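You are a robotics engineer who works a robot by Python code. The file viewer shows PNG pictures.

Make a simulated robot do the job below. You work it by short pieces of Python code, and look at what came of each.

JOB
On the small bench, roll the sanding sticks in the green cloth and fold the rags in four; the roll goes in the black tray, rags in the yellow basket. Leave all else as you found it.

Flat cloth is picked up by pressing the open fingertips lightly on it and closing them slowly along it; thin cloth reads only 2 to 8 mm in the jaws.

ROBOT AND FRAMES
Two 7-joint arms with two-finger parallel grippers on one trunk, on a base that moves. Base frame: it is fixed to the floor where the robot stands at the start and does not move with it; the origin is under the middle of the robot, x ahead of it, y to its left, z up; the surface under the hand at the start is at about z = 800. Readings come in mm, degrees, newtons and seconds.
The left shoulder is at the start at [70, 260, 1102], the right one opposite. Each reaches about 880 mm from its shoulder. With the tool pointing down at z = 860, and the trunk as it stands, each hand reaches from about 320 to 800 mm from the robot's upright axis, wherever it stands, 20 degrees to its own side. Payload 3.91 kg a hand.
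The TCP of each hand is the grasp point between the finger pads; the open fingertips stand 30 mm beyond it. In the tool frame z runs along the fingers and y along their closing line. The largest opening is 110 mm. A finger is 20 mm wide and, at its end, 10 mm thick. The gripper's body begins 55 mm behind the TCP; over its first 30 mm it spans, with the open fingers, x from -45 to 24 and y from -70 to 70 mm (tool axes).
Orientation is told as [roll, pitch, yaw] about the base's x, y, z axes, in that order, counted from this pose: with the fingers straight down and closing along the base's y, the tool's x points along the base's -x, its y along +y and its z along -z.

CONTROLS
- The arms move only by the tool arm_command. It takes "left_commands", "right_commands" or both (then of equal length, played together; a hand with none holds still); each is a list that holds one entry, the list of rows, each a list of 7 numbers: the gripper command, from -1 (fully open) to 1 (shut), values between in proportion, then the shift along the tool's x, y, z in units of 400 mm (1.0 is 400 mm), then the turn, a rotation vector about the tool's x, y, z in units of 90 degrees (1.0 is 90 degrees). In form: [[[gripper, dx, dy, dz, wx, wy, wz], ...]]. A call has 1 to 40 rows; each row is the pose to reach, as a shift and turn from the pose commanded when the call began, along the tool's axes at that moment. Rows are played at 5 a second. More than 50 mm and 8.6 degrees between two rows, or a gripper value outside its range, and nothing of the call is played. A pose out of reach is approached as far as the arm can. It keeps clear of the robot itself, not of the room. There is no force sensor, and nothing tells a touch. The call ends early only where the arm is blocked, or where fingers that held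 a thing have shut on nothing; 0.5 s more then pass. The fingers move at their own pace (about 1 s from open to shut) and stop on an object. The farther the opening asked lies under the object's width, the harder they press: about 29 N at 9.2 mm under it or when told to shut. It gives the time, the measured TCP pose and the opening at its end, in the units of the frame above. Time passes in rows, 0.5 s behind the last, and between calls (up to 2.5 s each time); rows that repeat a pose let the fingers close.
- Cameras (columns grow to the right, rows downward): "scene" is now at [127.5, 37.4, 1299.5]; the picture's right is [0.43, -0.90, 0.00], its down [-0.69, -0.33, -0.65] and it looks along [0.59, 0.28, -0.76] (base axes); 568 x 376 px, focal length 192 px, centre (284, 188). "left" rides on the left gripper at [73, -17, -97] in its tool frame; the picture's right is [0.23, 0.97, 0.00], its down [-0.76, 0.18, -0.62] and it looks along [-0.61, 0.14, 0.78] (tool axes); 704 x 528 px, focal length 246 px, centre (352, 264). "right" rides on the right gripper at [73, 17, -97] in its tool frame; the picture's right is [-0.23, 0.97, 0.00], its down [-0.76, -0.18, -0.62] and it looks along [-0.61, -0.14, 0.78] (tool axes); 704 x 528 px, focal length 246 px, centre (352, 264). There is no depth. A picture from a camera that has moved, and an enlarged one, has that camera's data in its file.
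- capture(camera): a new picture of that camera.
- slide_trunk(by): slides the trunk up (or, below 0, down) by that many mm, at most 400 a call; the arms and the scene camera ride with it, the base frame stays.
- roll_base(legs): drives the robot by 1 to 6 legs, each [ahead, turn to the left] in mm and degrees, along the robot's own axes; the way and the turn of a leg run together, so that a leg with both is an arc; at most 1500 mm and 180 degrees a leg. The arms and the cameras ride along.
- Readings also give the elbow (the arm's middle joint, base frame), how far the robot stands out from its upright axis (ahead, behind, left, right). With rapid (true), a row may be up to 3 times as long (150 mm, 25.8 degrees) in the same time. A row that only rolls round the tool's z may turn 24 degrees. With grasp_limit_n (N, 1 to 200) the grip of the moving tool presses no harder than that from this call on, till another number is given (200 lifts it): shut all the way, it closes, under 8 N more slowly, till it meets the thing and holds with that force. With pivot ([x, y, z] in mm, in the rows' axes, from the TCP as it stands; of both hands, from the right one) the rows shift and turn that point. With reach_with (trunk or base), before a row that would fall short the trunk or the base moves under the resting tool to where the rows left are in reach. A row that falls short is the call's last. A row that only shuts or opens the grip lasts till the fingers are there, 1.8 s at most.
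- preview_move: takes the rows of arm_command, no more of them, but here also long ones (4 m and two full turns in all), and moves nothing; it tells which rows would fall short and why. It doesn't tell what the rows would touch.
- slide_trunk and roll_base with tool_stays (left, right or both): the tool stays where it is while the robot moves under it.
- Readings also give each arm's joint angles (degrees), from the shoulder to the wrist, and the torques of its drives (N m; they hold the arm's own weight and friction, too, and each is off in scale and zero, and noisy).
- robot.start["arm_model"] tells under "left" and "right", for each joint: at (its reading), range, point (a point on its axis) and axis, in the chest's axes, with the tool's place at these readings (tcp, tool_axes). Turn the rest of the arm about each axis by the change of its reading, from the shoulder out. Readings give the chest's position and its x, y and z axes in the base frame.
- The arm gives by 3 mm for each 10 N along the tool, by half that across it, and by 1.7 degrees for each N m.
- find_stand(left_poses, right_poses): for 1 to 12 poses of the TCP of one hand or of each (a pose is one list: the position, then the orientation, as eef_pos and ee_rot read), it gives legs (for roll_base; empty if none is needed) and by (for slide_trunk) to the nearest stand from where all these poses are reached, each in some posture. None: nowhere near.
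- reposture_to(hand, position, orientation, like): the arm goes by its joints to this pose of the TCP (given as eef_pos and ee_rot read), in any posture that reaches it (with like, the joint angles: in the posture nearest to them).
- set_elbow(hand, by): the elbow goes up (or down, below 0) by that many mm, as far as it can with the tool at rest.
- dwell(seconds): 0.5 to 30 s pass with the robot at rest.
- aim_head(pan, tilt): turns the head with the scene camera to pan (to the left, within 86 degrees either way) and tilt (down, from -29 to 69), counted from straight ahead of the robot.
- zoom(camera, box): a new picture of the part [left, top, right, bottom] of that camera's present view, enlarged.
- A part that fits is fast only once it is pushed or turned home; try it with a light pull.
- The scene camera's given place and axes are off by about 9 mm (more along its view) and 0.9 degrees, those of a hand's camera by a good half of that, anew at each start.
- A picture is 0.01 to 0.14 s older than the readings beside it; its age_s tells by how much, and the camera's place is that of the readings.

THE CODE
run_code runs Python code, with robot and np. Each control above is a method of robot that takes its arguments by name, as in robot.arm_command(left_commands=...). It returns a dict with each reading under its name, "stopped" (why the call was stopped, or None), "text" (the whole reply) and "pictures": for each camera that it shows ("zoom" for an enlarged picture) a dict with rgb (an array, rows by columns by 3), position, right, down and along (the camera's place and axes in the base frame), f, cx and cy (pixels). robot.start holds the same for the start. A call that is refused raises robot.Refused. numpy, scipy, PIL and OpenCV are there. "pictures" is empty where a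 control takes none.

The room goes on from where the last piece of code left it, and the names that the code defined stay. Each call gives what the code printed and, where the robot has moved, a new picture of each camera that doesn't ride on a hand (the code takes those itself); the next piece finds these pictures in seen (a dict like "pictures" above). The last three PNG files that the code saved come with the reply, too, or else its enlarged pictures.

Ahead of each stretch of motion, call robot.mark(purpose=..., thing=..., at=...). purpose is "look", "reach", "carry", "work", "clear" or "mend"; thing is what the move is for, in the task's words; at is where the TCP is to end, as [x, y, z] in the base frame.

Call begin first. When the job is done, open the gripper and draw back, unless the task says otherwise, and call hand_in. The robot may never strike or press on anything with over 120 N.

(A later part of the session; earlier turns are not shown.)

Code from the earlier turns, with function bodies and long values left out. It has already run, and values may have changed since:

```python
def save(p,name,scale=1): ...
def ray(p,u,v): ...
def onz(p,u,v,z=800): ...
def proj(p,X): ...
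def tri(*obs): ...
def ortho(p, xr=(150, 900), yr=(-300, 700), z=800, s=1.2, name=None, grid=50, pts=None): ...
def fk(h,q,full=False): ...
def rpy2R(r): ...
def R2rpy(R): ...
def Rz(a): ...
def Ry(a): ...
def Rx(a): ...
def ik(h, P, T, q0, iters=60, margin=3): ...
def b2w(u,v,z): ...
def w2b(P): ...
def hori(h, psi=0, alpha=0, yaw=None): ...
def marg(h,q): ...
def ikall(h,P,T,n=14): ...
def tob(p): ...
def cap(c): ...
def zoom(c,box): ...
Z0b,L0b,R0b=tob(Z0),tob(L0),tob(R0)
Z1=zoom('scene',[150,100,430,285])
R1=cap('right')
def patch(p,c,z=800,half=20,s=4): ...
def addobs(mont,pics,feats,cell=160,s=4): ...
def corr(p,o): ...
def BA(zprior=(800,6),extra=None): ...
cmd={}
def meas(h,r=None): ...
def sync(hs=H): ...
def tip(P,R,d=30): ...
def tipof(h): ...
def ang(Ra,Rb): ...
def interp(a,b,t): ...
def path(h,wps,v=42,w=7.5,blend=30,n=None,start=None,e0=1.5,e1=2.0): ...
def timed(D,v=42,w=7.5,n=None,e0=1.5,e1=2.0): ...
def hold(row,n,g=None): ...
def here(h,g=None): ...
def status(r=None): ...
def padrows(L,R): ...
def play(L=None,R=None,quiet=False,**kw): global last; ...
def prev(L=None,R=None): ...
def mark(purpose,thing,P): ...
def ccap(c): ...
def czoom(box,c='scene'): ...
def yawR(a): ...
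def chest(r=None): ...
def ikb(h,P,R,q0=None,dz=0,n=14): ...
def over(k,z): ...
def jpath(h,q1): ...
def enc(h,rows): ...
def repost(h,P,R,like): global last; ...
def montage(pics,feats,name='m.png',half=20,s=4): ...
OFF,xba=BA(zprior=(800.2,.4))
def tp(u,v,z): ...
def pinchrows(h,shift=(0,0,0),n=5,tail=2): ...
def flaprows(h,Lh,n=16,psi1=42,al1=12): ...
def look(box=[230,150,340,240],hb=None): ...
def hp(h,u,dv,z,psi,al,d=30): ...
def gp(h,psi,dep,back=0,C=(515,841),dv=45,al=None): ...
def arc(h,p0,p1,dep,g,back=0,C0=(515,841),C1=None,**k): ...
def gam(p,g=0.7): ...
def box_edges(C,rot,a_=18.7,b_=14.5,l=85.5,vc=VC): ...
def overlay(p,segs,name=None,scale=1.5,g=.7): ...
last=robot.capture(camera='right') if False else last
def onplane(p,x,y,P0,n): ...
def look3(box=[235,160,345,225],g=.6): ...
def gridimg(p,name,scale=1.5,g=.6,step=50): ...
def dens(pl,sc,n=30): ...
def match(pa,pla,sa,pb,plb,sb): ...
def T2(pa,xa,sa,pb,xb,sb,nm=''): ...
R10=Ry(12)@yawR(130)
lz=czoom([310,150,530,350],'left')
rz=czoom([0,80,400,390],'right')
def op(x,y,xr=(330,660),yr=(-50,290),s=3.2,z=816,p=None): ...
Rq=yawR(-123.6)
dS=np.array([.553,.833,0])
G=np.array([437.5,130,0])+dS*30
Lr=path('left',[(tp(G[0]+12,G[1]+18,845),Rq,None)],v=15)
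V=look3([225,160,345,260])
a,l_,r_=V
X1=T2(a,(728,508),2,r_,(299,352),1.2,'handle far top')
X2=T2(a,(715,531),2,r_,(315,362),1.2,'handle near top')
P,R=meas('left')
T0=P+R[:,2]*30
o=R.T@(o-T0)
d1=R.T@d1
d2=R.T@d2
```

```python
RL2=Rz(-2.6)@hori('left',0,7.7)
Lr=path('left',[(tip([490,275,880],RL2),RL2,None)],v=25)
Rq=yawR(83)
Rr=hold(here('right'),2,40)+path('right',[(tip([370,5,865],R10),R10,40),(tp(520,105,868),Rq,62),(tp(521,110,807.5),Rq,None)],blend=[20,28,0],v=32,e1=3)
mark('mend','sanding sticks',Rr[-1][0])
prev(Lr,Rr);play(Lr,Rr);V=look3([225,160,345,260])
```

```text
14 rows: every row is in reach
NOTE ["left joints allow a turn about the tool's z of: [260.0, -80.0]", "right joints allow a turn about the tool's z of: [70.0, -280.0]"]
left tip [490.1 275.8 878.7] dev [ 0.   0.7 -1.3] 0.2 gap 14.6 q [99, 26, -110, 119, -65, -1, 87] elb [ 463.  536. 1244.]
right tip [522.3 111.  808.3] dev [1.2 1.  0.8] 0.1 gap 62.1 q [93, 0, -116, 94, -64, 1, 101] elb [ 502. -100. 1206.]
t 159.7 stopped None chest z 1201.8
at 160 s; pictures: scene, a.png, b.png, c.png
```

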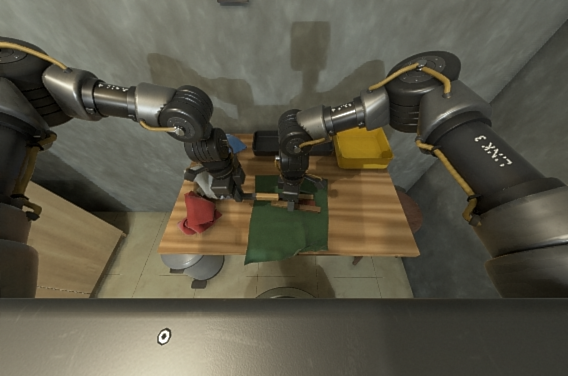

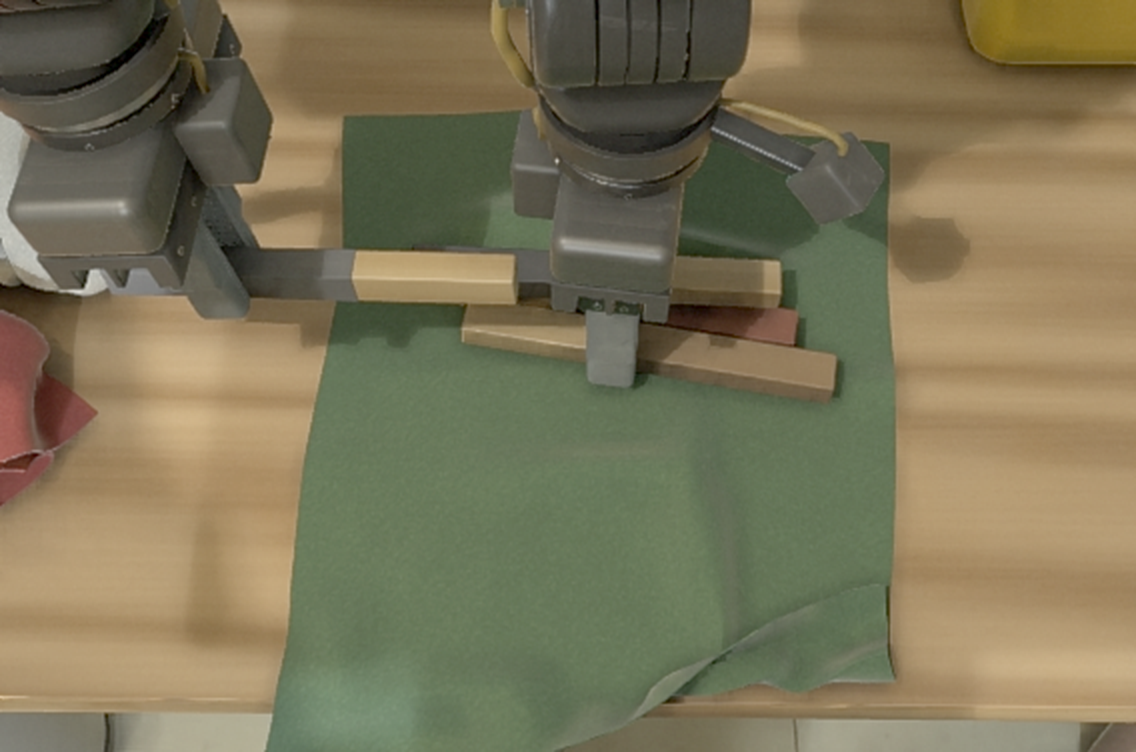

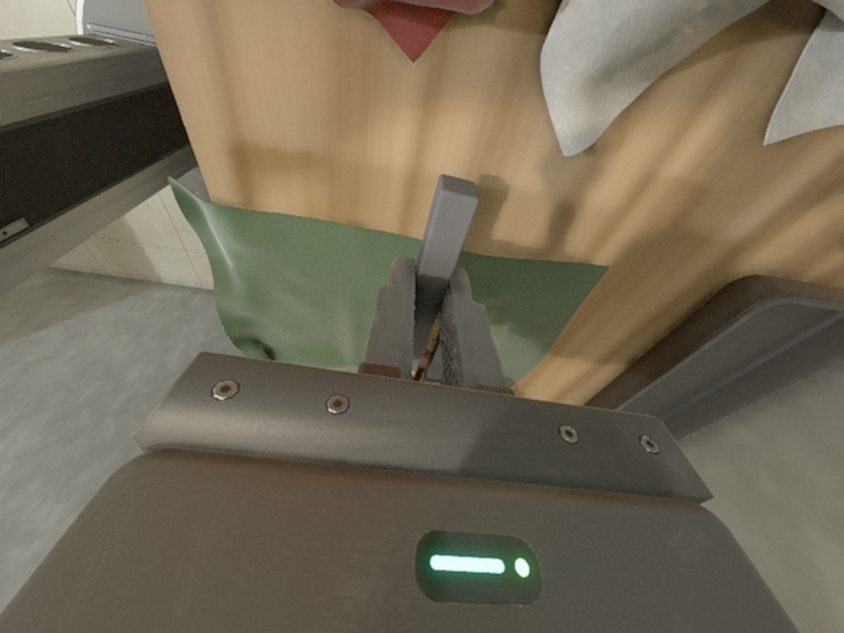

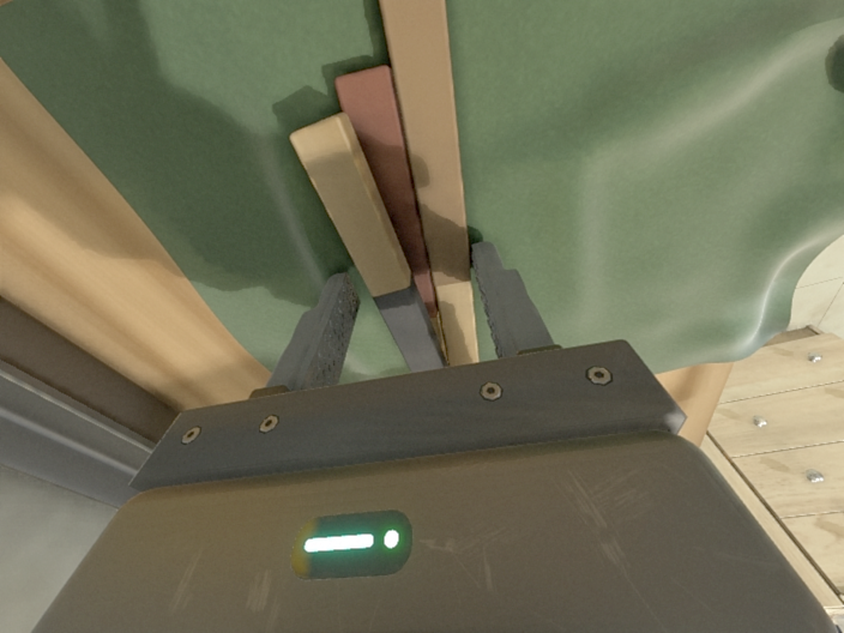

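```python
sync(['right'])
Rr=[(tp(u,111,807.5),Rq,g) for u,g in [(519,56),(516,50),(514,44),(513,38),(513,0),(513,0)]]
play(R=Rr,quiet=True);print(last['right_finger_gap'])
Rq2=yawR(87.4)
Rr=path('right',[(tp(510,113,815),Rq,None),(tp(501,118,815),Rq2,None),(tp(499,119,808),Rq2,None)],v=7,blend=4)
mark('carry','sanding sticks',Rr[-1][0])
play(R=Rr);V=look3([225,160,345,260])
```

```text
NOTE ["right joints allow a turn about the tool's z of: [70.0, -290.0]"]
38.6
NOTE ["right joints allow a turn about the tool's z of: [70.0, -280.0]"]
left tip [489.6 276.4 878.1] dev [-0.4  1.  -1.8] 0.6 gap 14.6 q [99, 26, -110, 119, -65, 0, 88] elb [ 463.  534. 1244.]
right tip [499.2 119.1 808.7] dev [ 0.3 -0.   0.7] 0.2 gap 38.6 q [92, 0, -115, 98, -65, -1, 101] elb [ 502.  -94. 1205.]
t 168.1 stopped None chest z 1201.8
at 170 s; pictures: scene, a.png, b.png, c.png
```

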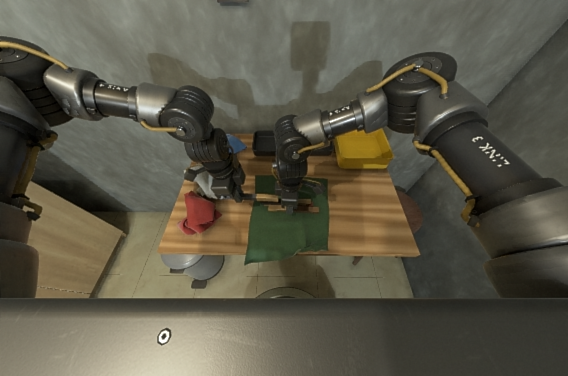

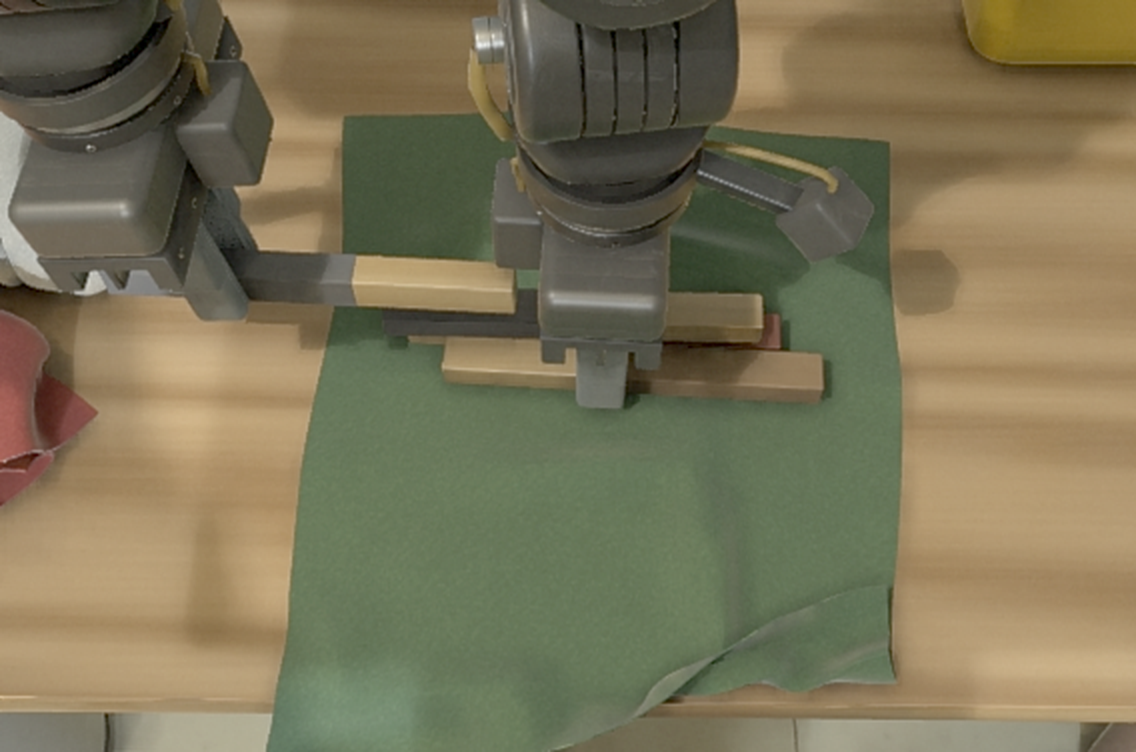

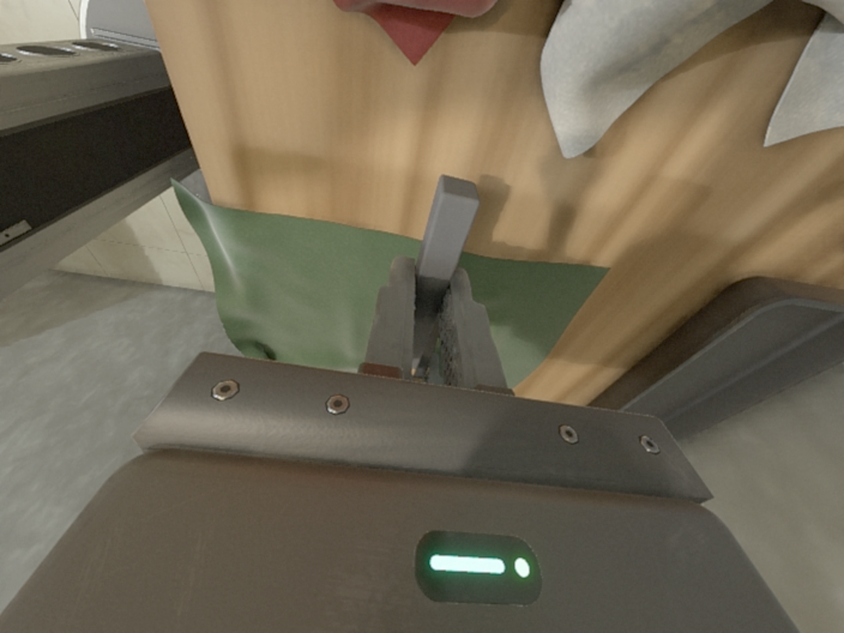

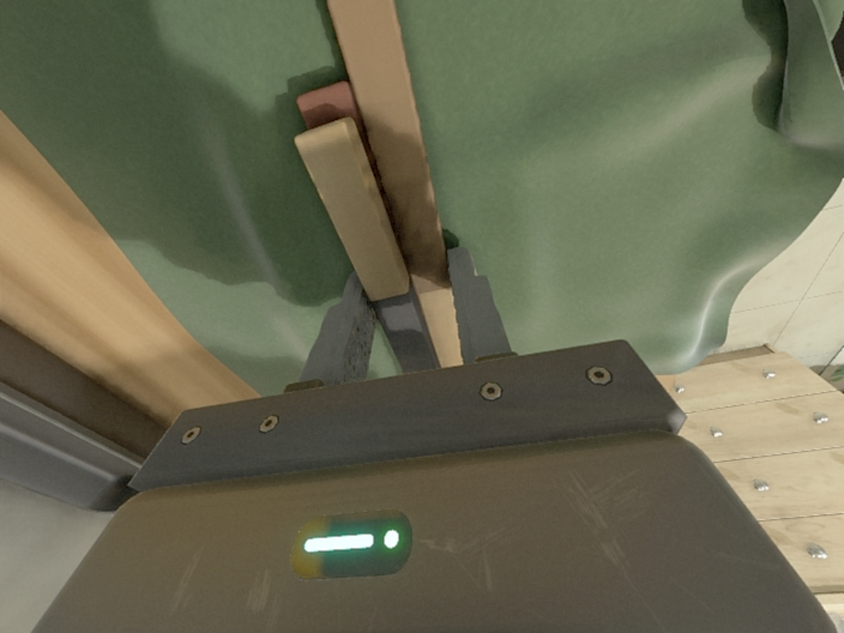

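```python
sync(['left'])
RRs,RLs=yawR(87.4),yawR(-92.6)
Rr=hold(here('right'),2,50)+path('right',[(tp(499,108,865),RRs,50),(tp(602,3,850),RRs,38),(tp(602,3,812),RRs,None)],blend=[25,22,0],v=32)
Lr=path('left',[(cmd['left'][0]+[0,14,0],RL2,None)],n=3);Lr+=hold(Lr[-1],4)
Lr+=path('left',[(tip([489,156,868],RL2),RL2,None),(tip([490,156,824],RL2),RL2,None)],start=Lr[-1],blend=25,v=30,e1=3)
mark('carry','sanding stick',Lr[-1][0])
prev(Lr,Rr);play(Lr,Rr);V=look3([225,160,345,260])
```

```text
15 rows: every row is in reach
NOTE ["left joints allow a turn about the tool's z of: [270.0, -80.0]", "right joints allow a turn about the tool's z of: [100.0, -260.0]"]
left tip [491.4 154.  832.3] dev [ 0.9 -1.7  8.3] 1.2 gap 14.6 q [91, 8, -109, 106, -63, -5, 93] elb [ 493.  418. 1202.]
right tip [601.3   2.6 811.7] dev [-0.6 -0.5 -0.3] 0.2 gap 37.4 q [95, 12, -121, 86, -60, 7, 78] elb [ 500. -180. 1219.]
t 174.0 stopped None chest z 1204.8
at 174 s; pictures: scene, a.png, b.png, c.png
```

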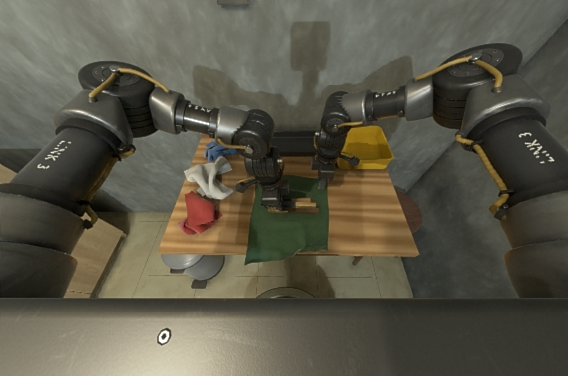

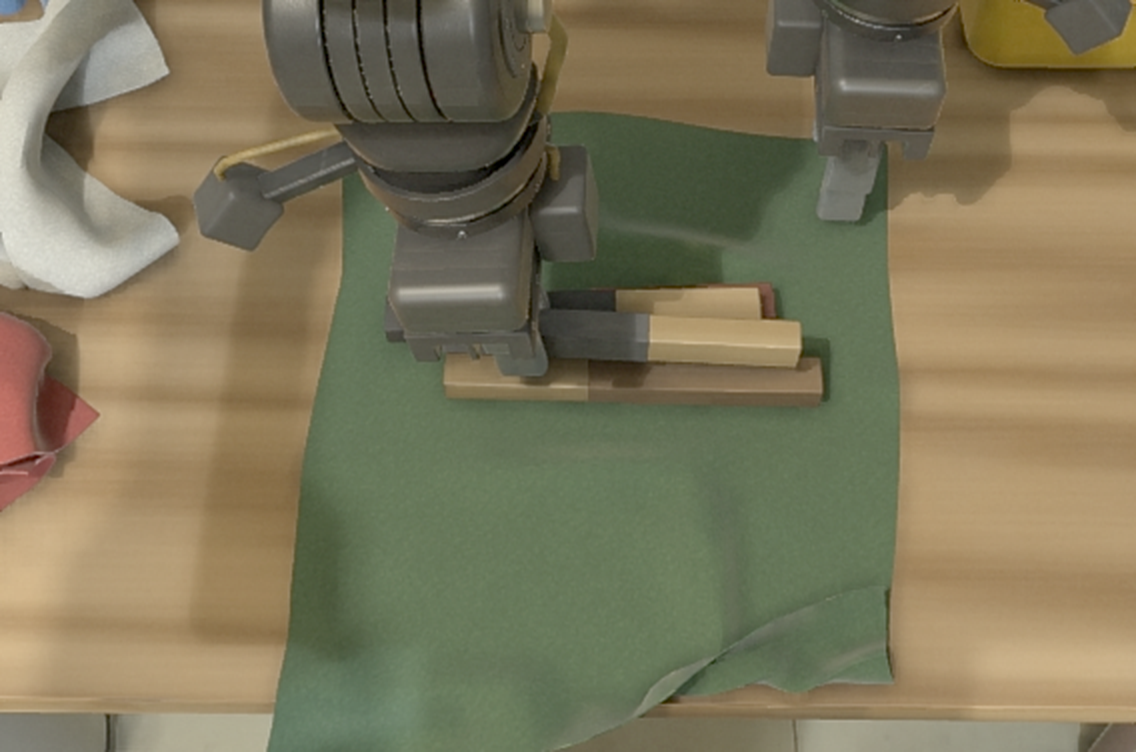

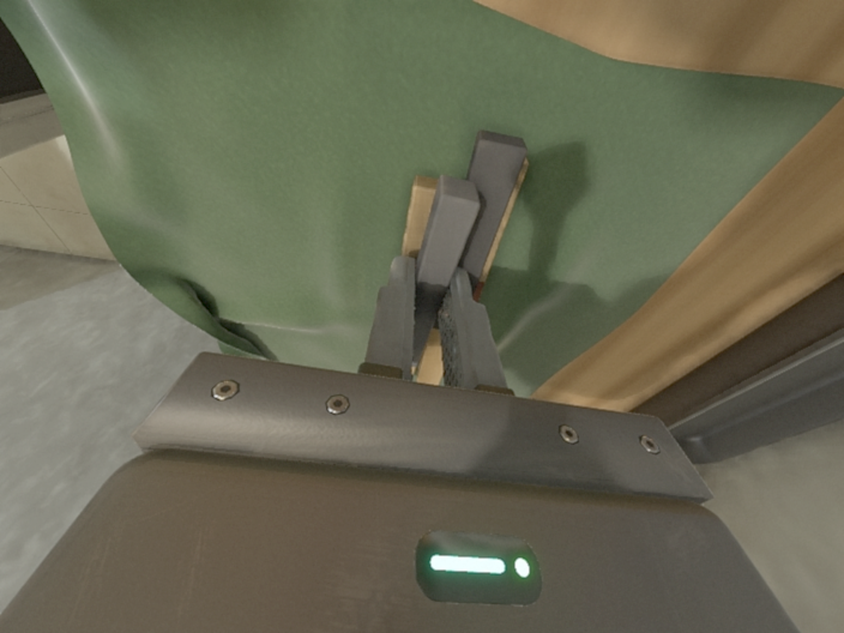

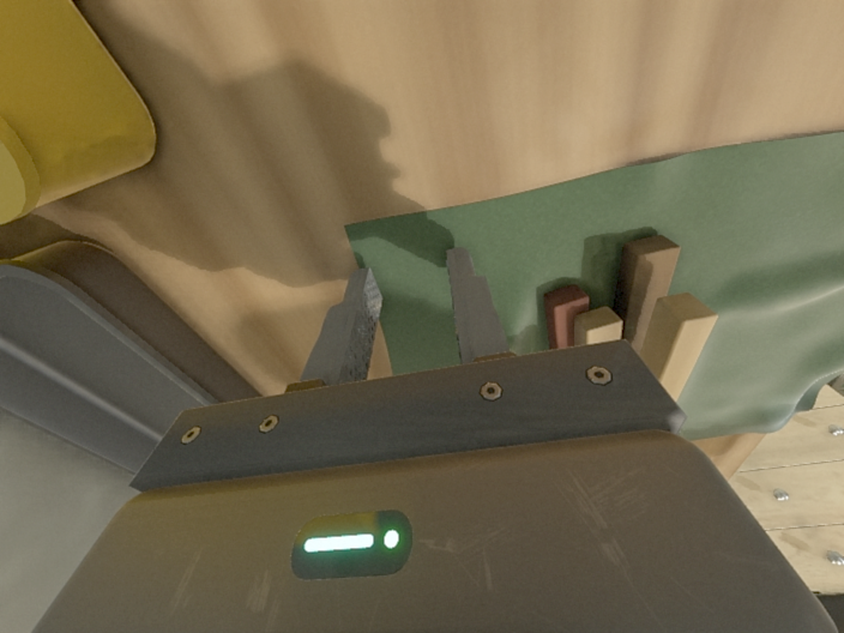

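```python
mark('mend','sanding stick',tip([490,156,833],RL2))
play([(tip([489,156,834],RL2),RL2,0)])
a=czoom([255,185,330,225]);l_=ccap('left');r_=ccap('right')
ortho(gam(a),xr=(460,550),yr=(0,230),z=816,s=5,grid=10,name='a.png')
lz=czoom([310,90,470,250],'left');gridimg(lz,'b.png',1.3,.6)
rz=czoom([430,170,620,320],'right');gridimg(rz,'c.png',1.3,.6)
```

```text
NOTE ["left joints allow a turn about the tool's z of: [280.0, -80.0]"]
left tip [489.1 155.  836.5] dev [ 0.1 -0.7  2.5] 0.6 gap 14.6 q [93, 8, -110, 107, -62, -3, 94] elb [ 493.  418. 1209.]
right tip [601.5   2.6 812.3] dev [-0.4 -0.5  0.3] 0.2 gap 37.4 q [95, 13, -121, 87, -61, 7, 78] elb [ 500. -182. 1218.]
t 174.9 stopped None chest z 1198.9
at 175 s; pictures: scene, a.png, b.png, c.png
```

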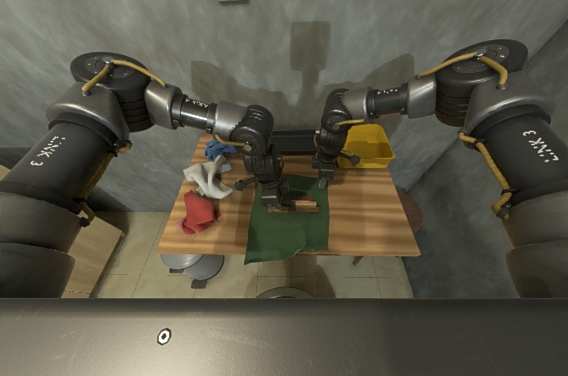

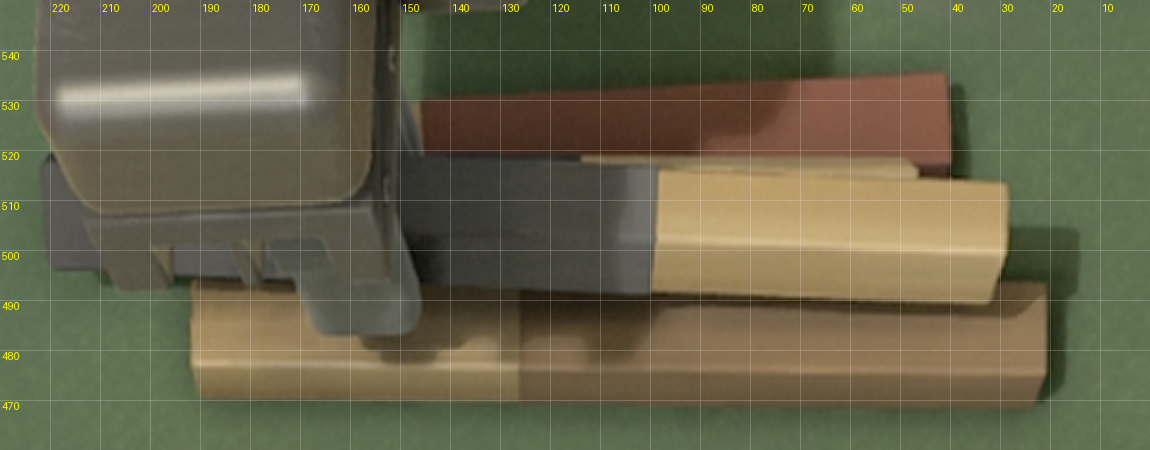

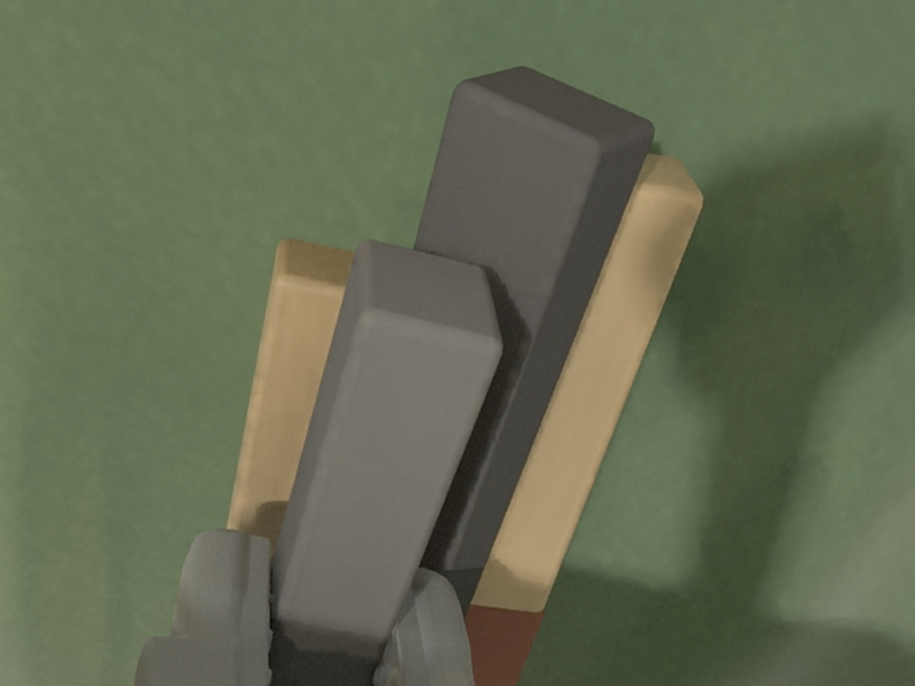

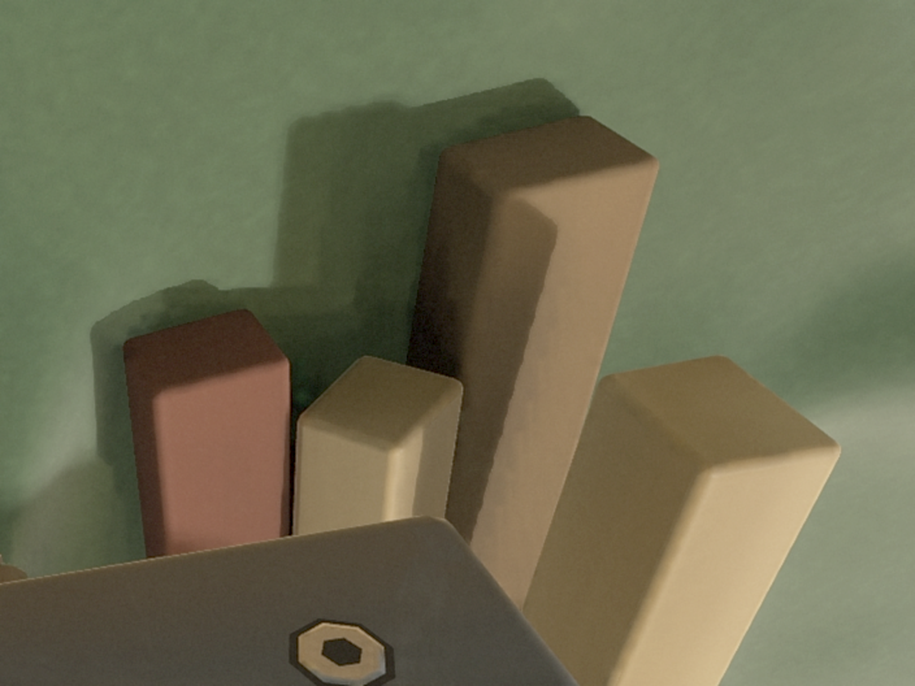

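```python
RL3=Rz(-.5)@hori('left',0,7.7);RL4=yawR(-89.5)
Lr=path('left',[(tip([484,156,835],RL3),RL3,None),(tip([484,156,826],RL3),RL3,None)],v=5,blend=2)
Lr+=hold(Lr[-1],2,21)
Lr+=path('left',[(tip([484,154,846],RL3),RL3,21),(tp(500,130,850),RL4,72),(tp(503,122,848),RL4,None),(tp(503,122,807),RL4,None)],start=Lr[-1],v=16,blend=8,e1=2.5)
mark('mend','sanding sticks',Lr[-1][0])
prev(Lr);play(Lr);V=look3([245,170,335,230])
```

```text
16 rows: every row is in reach
NOTE ["left joints allow a turn about the tool's z of: [280.0, -80.0]"]
left tip [504.2 120.5 809.5] dev [ 1.2 -1.2  2.5] 0.6 gap 71.7 q [91, -4, -112, 92, -67, 0, 96] elb [ 492.  340. 1195.]
right tip [601.5   2.6 811.5] dev [-0.4 -0.5 -0.5] 0.3 gap 37.4 q [95, 12, -121, 87, -61, 7, 78] elb [ 500. -182. 1218.]
t 178.7 stopped None chest z 1199.2
at 179 s; pictures: scene, a.png, b.png, c.png
```

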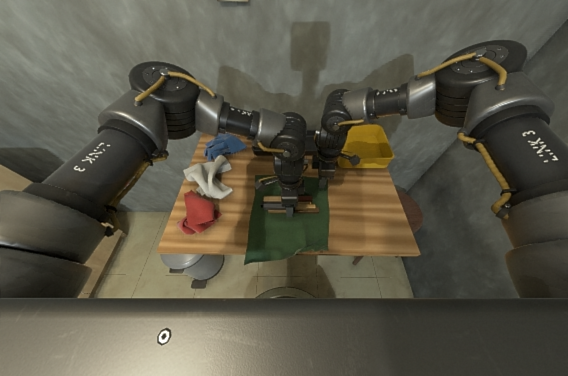

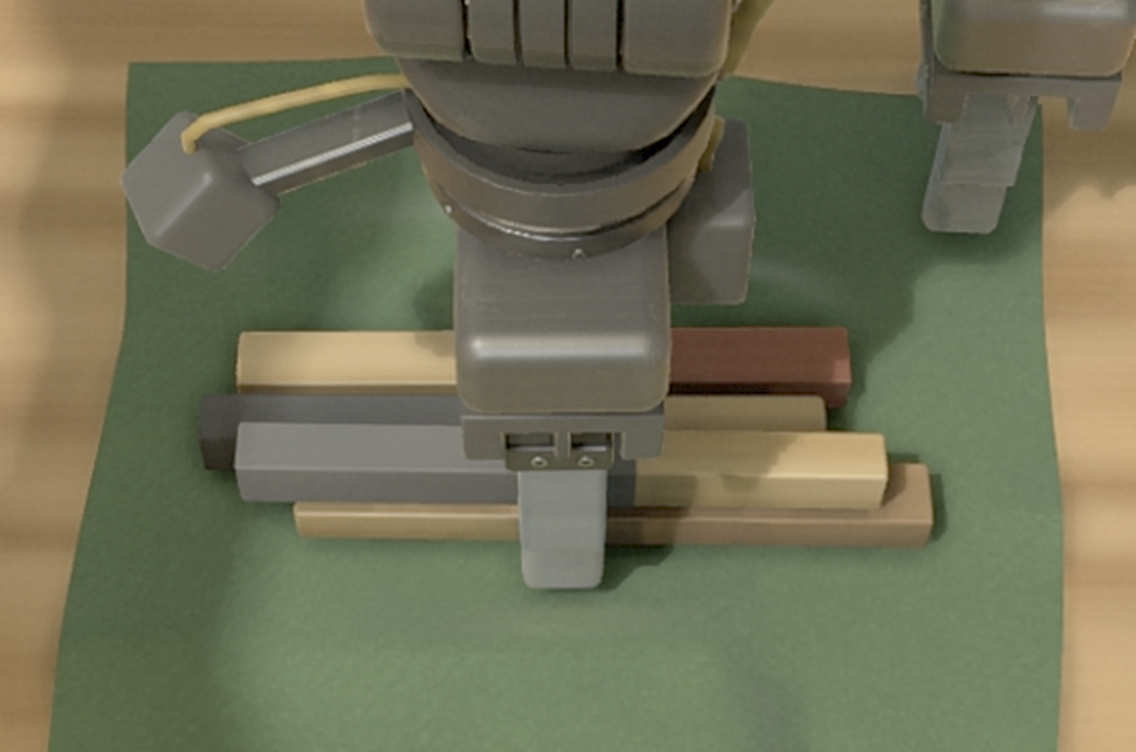

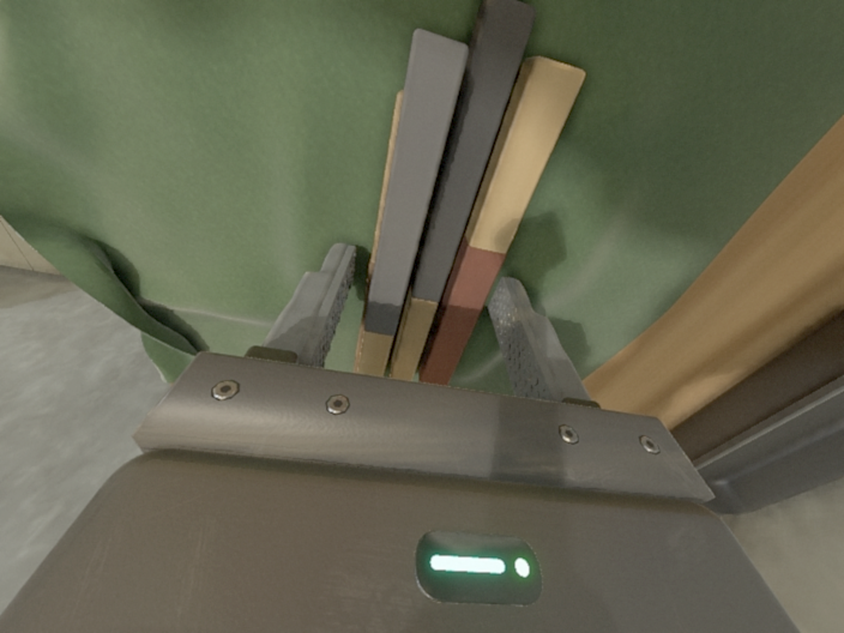

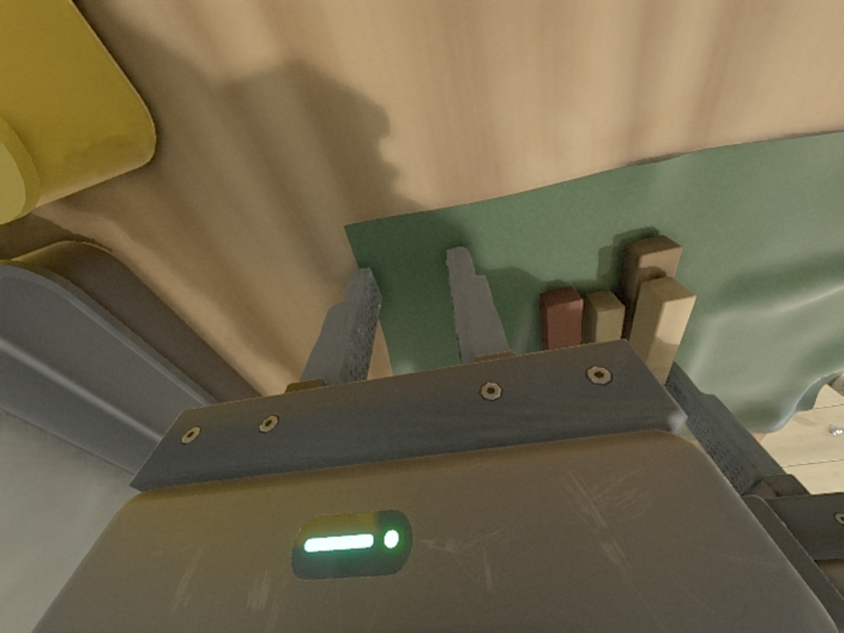

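```python
sync(['left'])
Lr=[(tp(504,121,807.5),RL4,g) for g in (66,60,54,50)]+[(tp(504,121,807.5),RL4,66)]*2
Lr+=path('left',[(tp(504,121,830),RL4,66)],start=Lr[-1],v=14)
Lr+=path('left',[(tp(524,121,830),RL4,66)],start=Lr[-1],v=7)
Lr+=path('left',[(tp(526,125,862),RL4,66),(tp(614,223,855),RLs,38),(tp(614,223,812),RLs,None)],start=Lr[-1],v=32,blend=[14,22,0])
mark('mend','sanding sticks',tp(524,121,830))
play(Lr);V=look3([235,160,345,230])
```

```text
NOTE ["left joints allow a turn about the tool's z of: [250.0, -110.0]"]
left tip [613.4 222.9 811.8] dev [-0.6 -0.  -0.2] 0.2 gap 37.4 q [93, 5, -118, 78, -63, 9, 70] elb [ 494.  403. 1208.]
right tip [601.5   2.6 811.6] dev [-0.4 -0.5 -0.4] 0.3 gap 37.4 q [95, 12, -121, 87, -60, 7, 78] elb [ 500. -181. 1218.]
t 189.3 stopped None chest z 1201.1
at 189 s; pictures: scene, a.png, b.png, c.png
```

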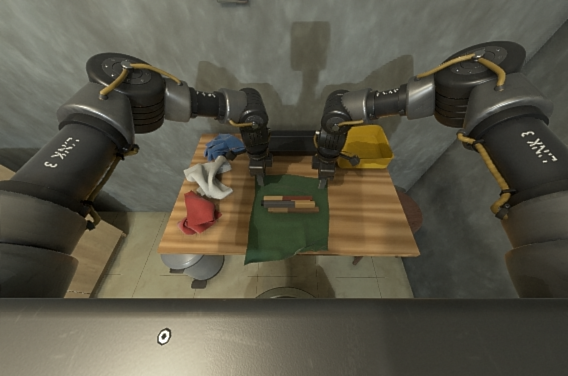

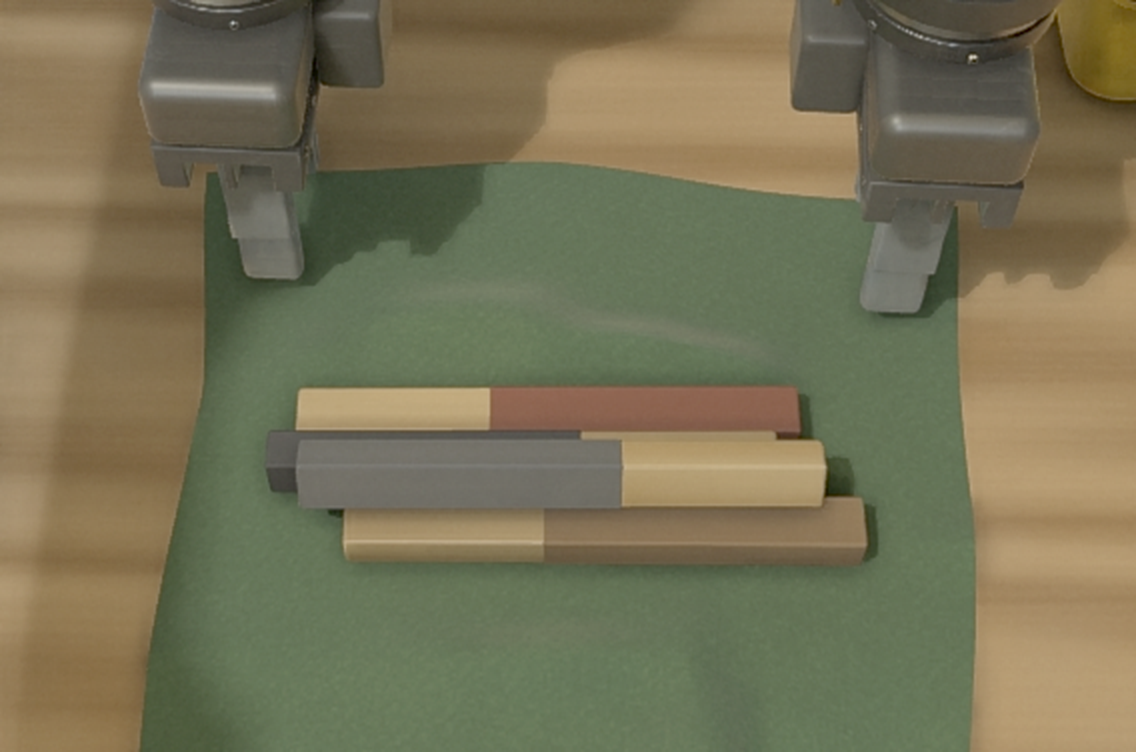

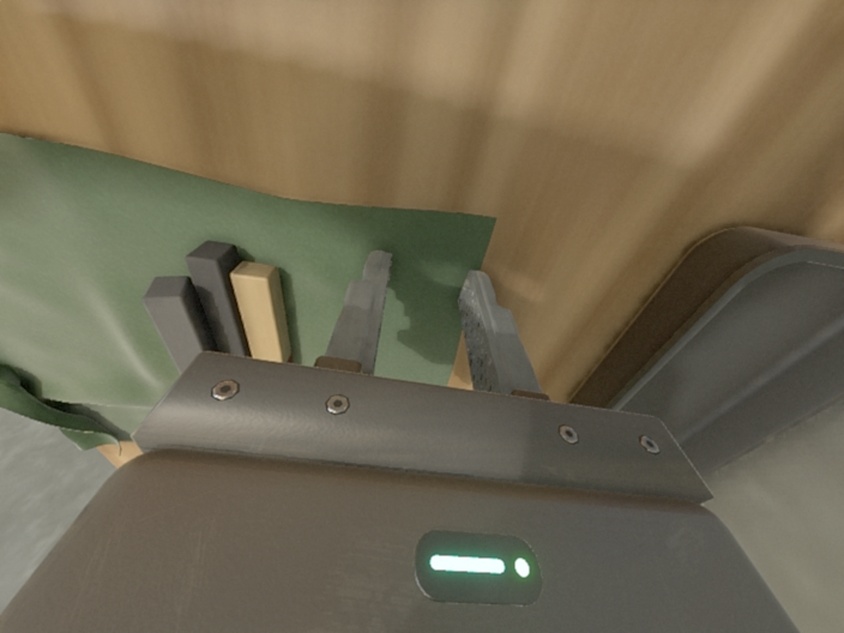

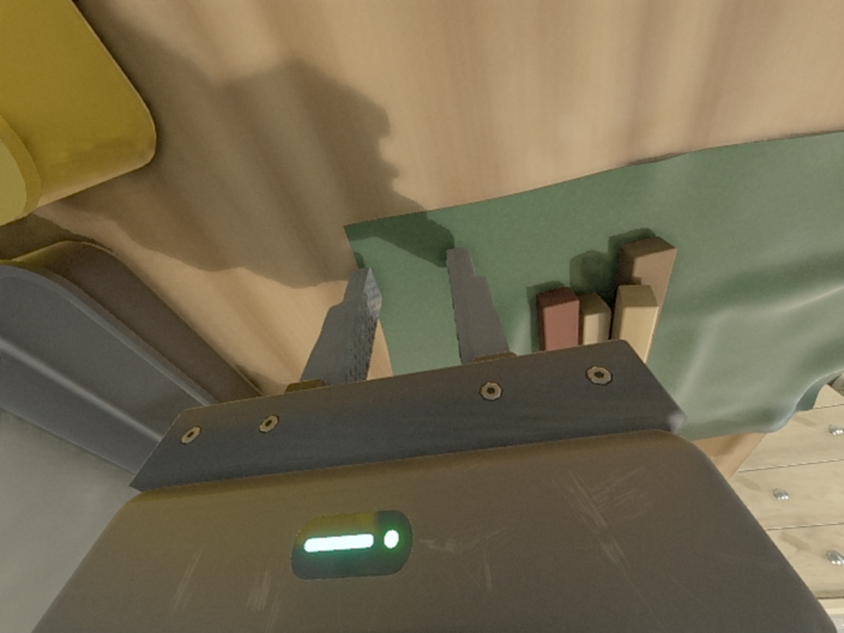

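```python
Z1c=corr(Z1,OFF['scene']);R1c=corr(R1,OFF['right']);Z0c=corr(Z0b,OFF['scene'])
T2(Z1c,(985,238),2,R1c,(239,436),1.5,'basket rim front right')
T2(Z1c,(420,204),2,R1c,(655,393),1.5,'tray rim front left');T2(Z1c,(744,204),2,R1c,(414,430),1.5,'tray rim front right')
for z in (870,880,890): print(z,[onz(Z1c,x/2,y/2,z).round() [:2] for x,y in [(748,104),(935,103),(990,243),(760,243)]])
print('basket foot',[onz(Z1c,x/2,y/2,800).round()[:2] for x,y in [(765,277),(962,277)]])
for z in (830,835,840): print(z,[onz(Z1c,x/2,y/2,z).round()[:2] for x,y in [(422,125),(737,125),(749,207),(413,207)]])
print('tray foot',[onz(Z1c,x/2,y/2,800).round()[:2] for x,y in [(422,228),(740,228)]])
```

```text
basket rim front right [ 684.8 -268.8  855. ] 1.6
tray rim front left [729.5 266.8 852.6] 2.4
tray rim front right [749.2 -56.7 829.9] 4.6
870 [array([862., -69.]), array([ 865., -265.]), array([ 667., -262.]), array([664., -54.])]
880 [array([849., -65.]), array([ 852., -257.]), array([ 657., -254.]), array([655., -51.])]
890 [array([836., -62.]), array([ 839., -250.]), array([ 648., -247.]), array([646., -47.])]
basket foot [array([684., -77.]), array([ 686., -272.])]
830 [array([875., 281.]), array([878., -68.]), array([751., -64.]), array([748., 277.])]
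835 [array([869., 280.]), array([872., -66.]), array([746., -62.]), array([743., 275.])]
840 [array([863., 279.]), array([866., -64.]), array([741., -61.]), array([737., 274.])]
tray foot [array([747., 272.]), array([751., -61.])]
at 189 s; pictures: none, as the robot has not moved
```

```python
def pressrows(P,R,g,z=799.3,n=5):
    r_=[(tp(P[0],P[1],zz),R,g) for zz in (z+6,z+2.5,z,z)]
    return r_+[(tp(P[0],P[1],z),R,g*(1-k/n)) for k in range(1,n+1)]+[(tp(P[0],P[1],z),R,0)]
mark('reach','green cloth',tp(614,223,799.3))
play(pressrows((614.5,223),RLs,38),pressrows((601.5,3),RRs,38));V=look3([235,160,345,230])
```

```text
NOTE ["left joints allow a turn about the tool's z of: [250.0, -110.0]", "right joints allow a turn about the tool's z of: [100.0, -260.0]"]
left tip [613.8 222.8 801.8] dev [-0.8 -0.1  2.5] 0.4 gap 2.2 q [92, 5, -119, 76, -62, 8, 69] elb [ 495.  402. 1200.]
right tip [601.    3.2 801.9] dev [-0.7  0.2  2.6] 0.3 gap 1.9 q [94, 12, -121, 86, -60, 6, 78] elb [ 500. -179. 1211.]
t 202.3 stopped None chest z 1201.1
at 202 s; pictures: scene, a.png, b.png, c.png
```

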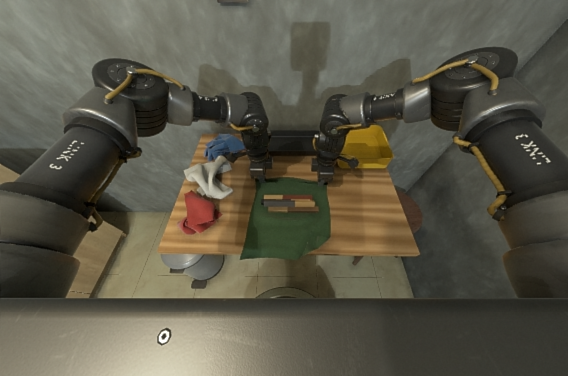

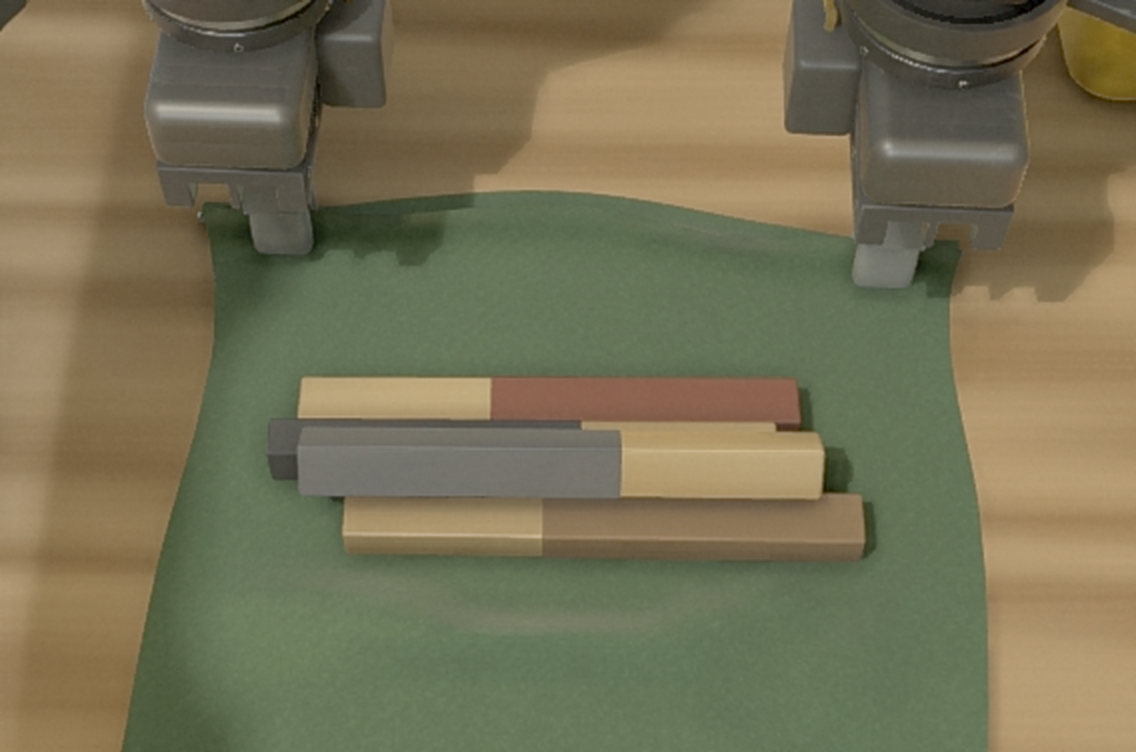

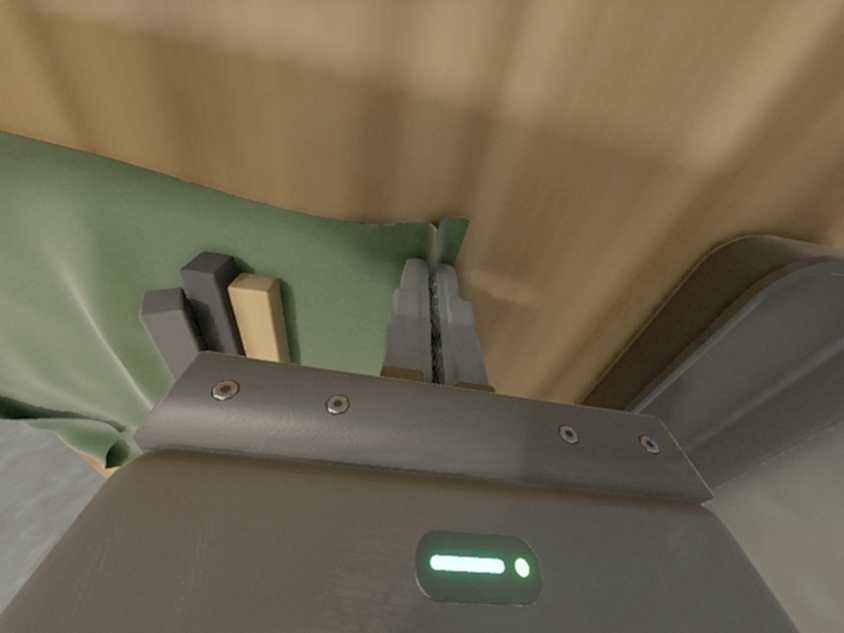

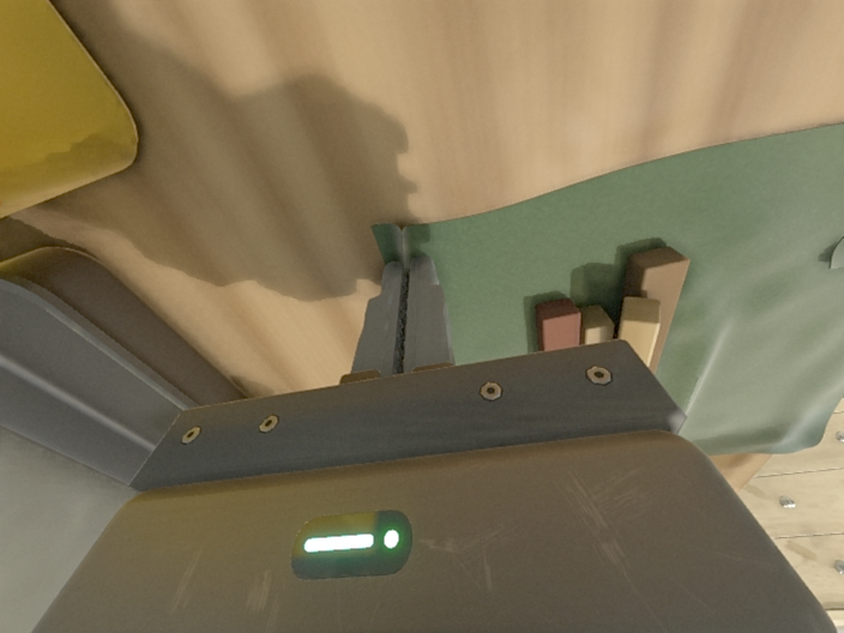

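```python
Lr=path('left',[(tp(620,223,806),RLs,None),(tp(670,223,806),RLs,None)],v=10,blend=5)
Rr=path('right',[(tp(607,3,806),RRs,None),(tp(660,3,806),RRs,None)],v=10,blend=5,n=len(Lr))
mark('work','green cloth',Lr[-1][0])
play(Lr,Rr);V=look3([225,150,345,260])
ortho(gam(V[0]),xr=(330,700),yr=(-60,300),z=816,s=2.8,grid=20,name='b.png')
```

```text
NOTE ["left joints allow a turn about the tool's z of: [250.0, -130.0]", "right joints allow a turn about the tool's z of: [120.0, -250.0]"]
left tip [669.3 223.2 806.2] dev [-0.8  0.3  0.2] 0.4 gap 2.2 q [91, -1, -122, 58, -62, 18, 59] elb [ 494.  364. 1193.]
right tip [660.    2.5 805.5] dev [-0.1 -0.6 -0.5] 0.1 gap 1.9 q [93, 7, -123, 68, -60, 14, 68] elb [ 503. -147. 1205.]
t 204.3 stopped None chest z 1201.1
at 204 s; pictures: scene, a.png, c.png, b.png
```

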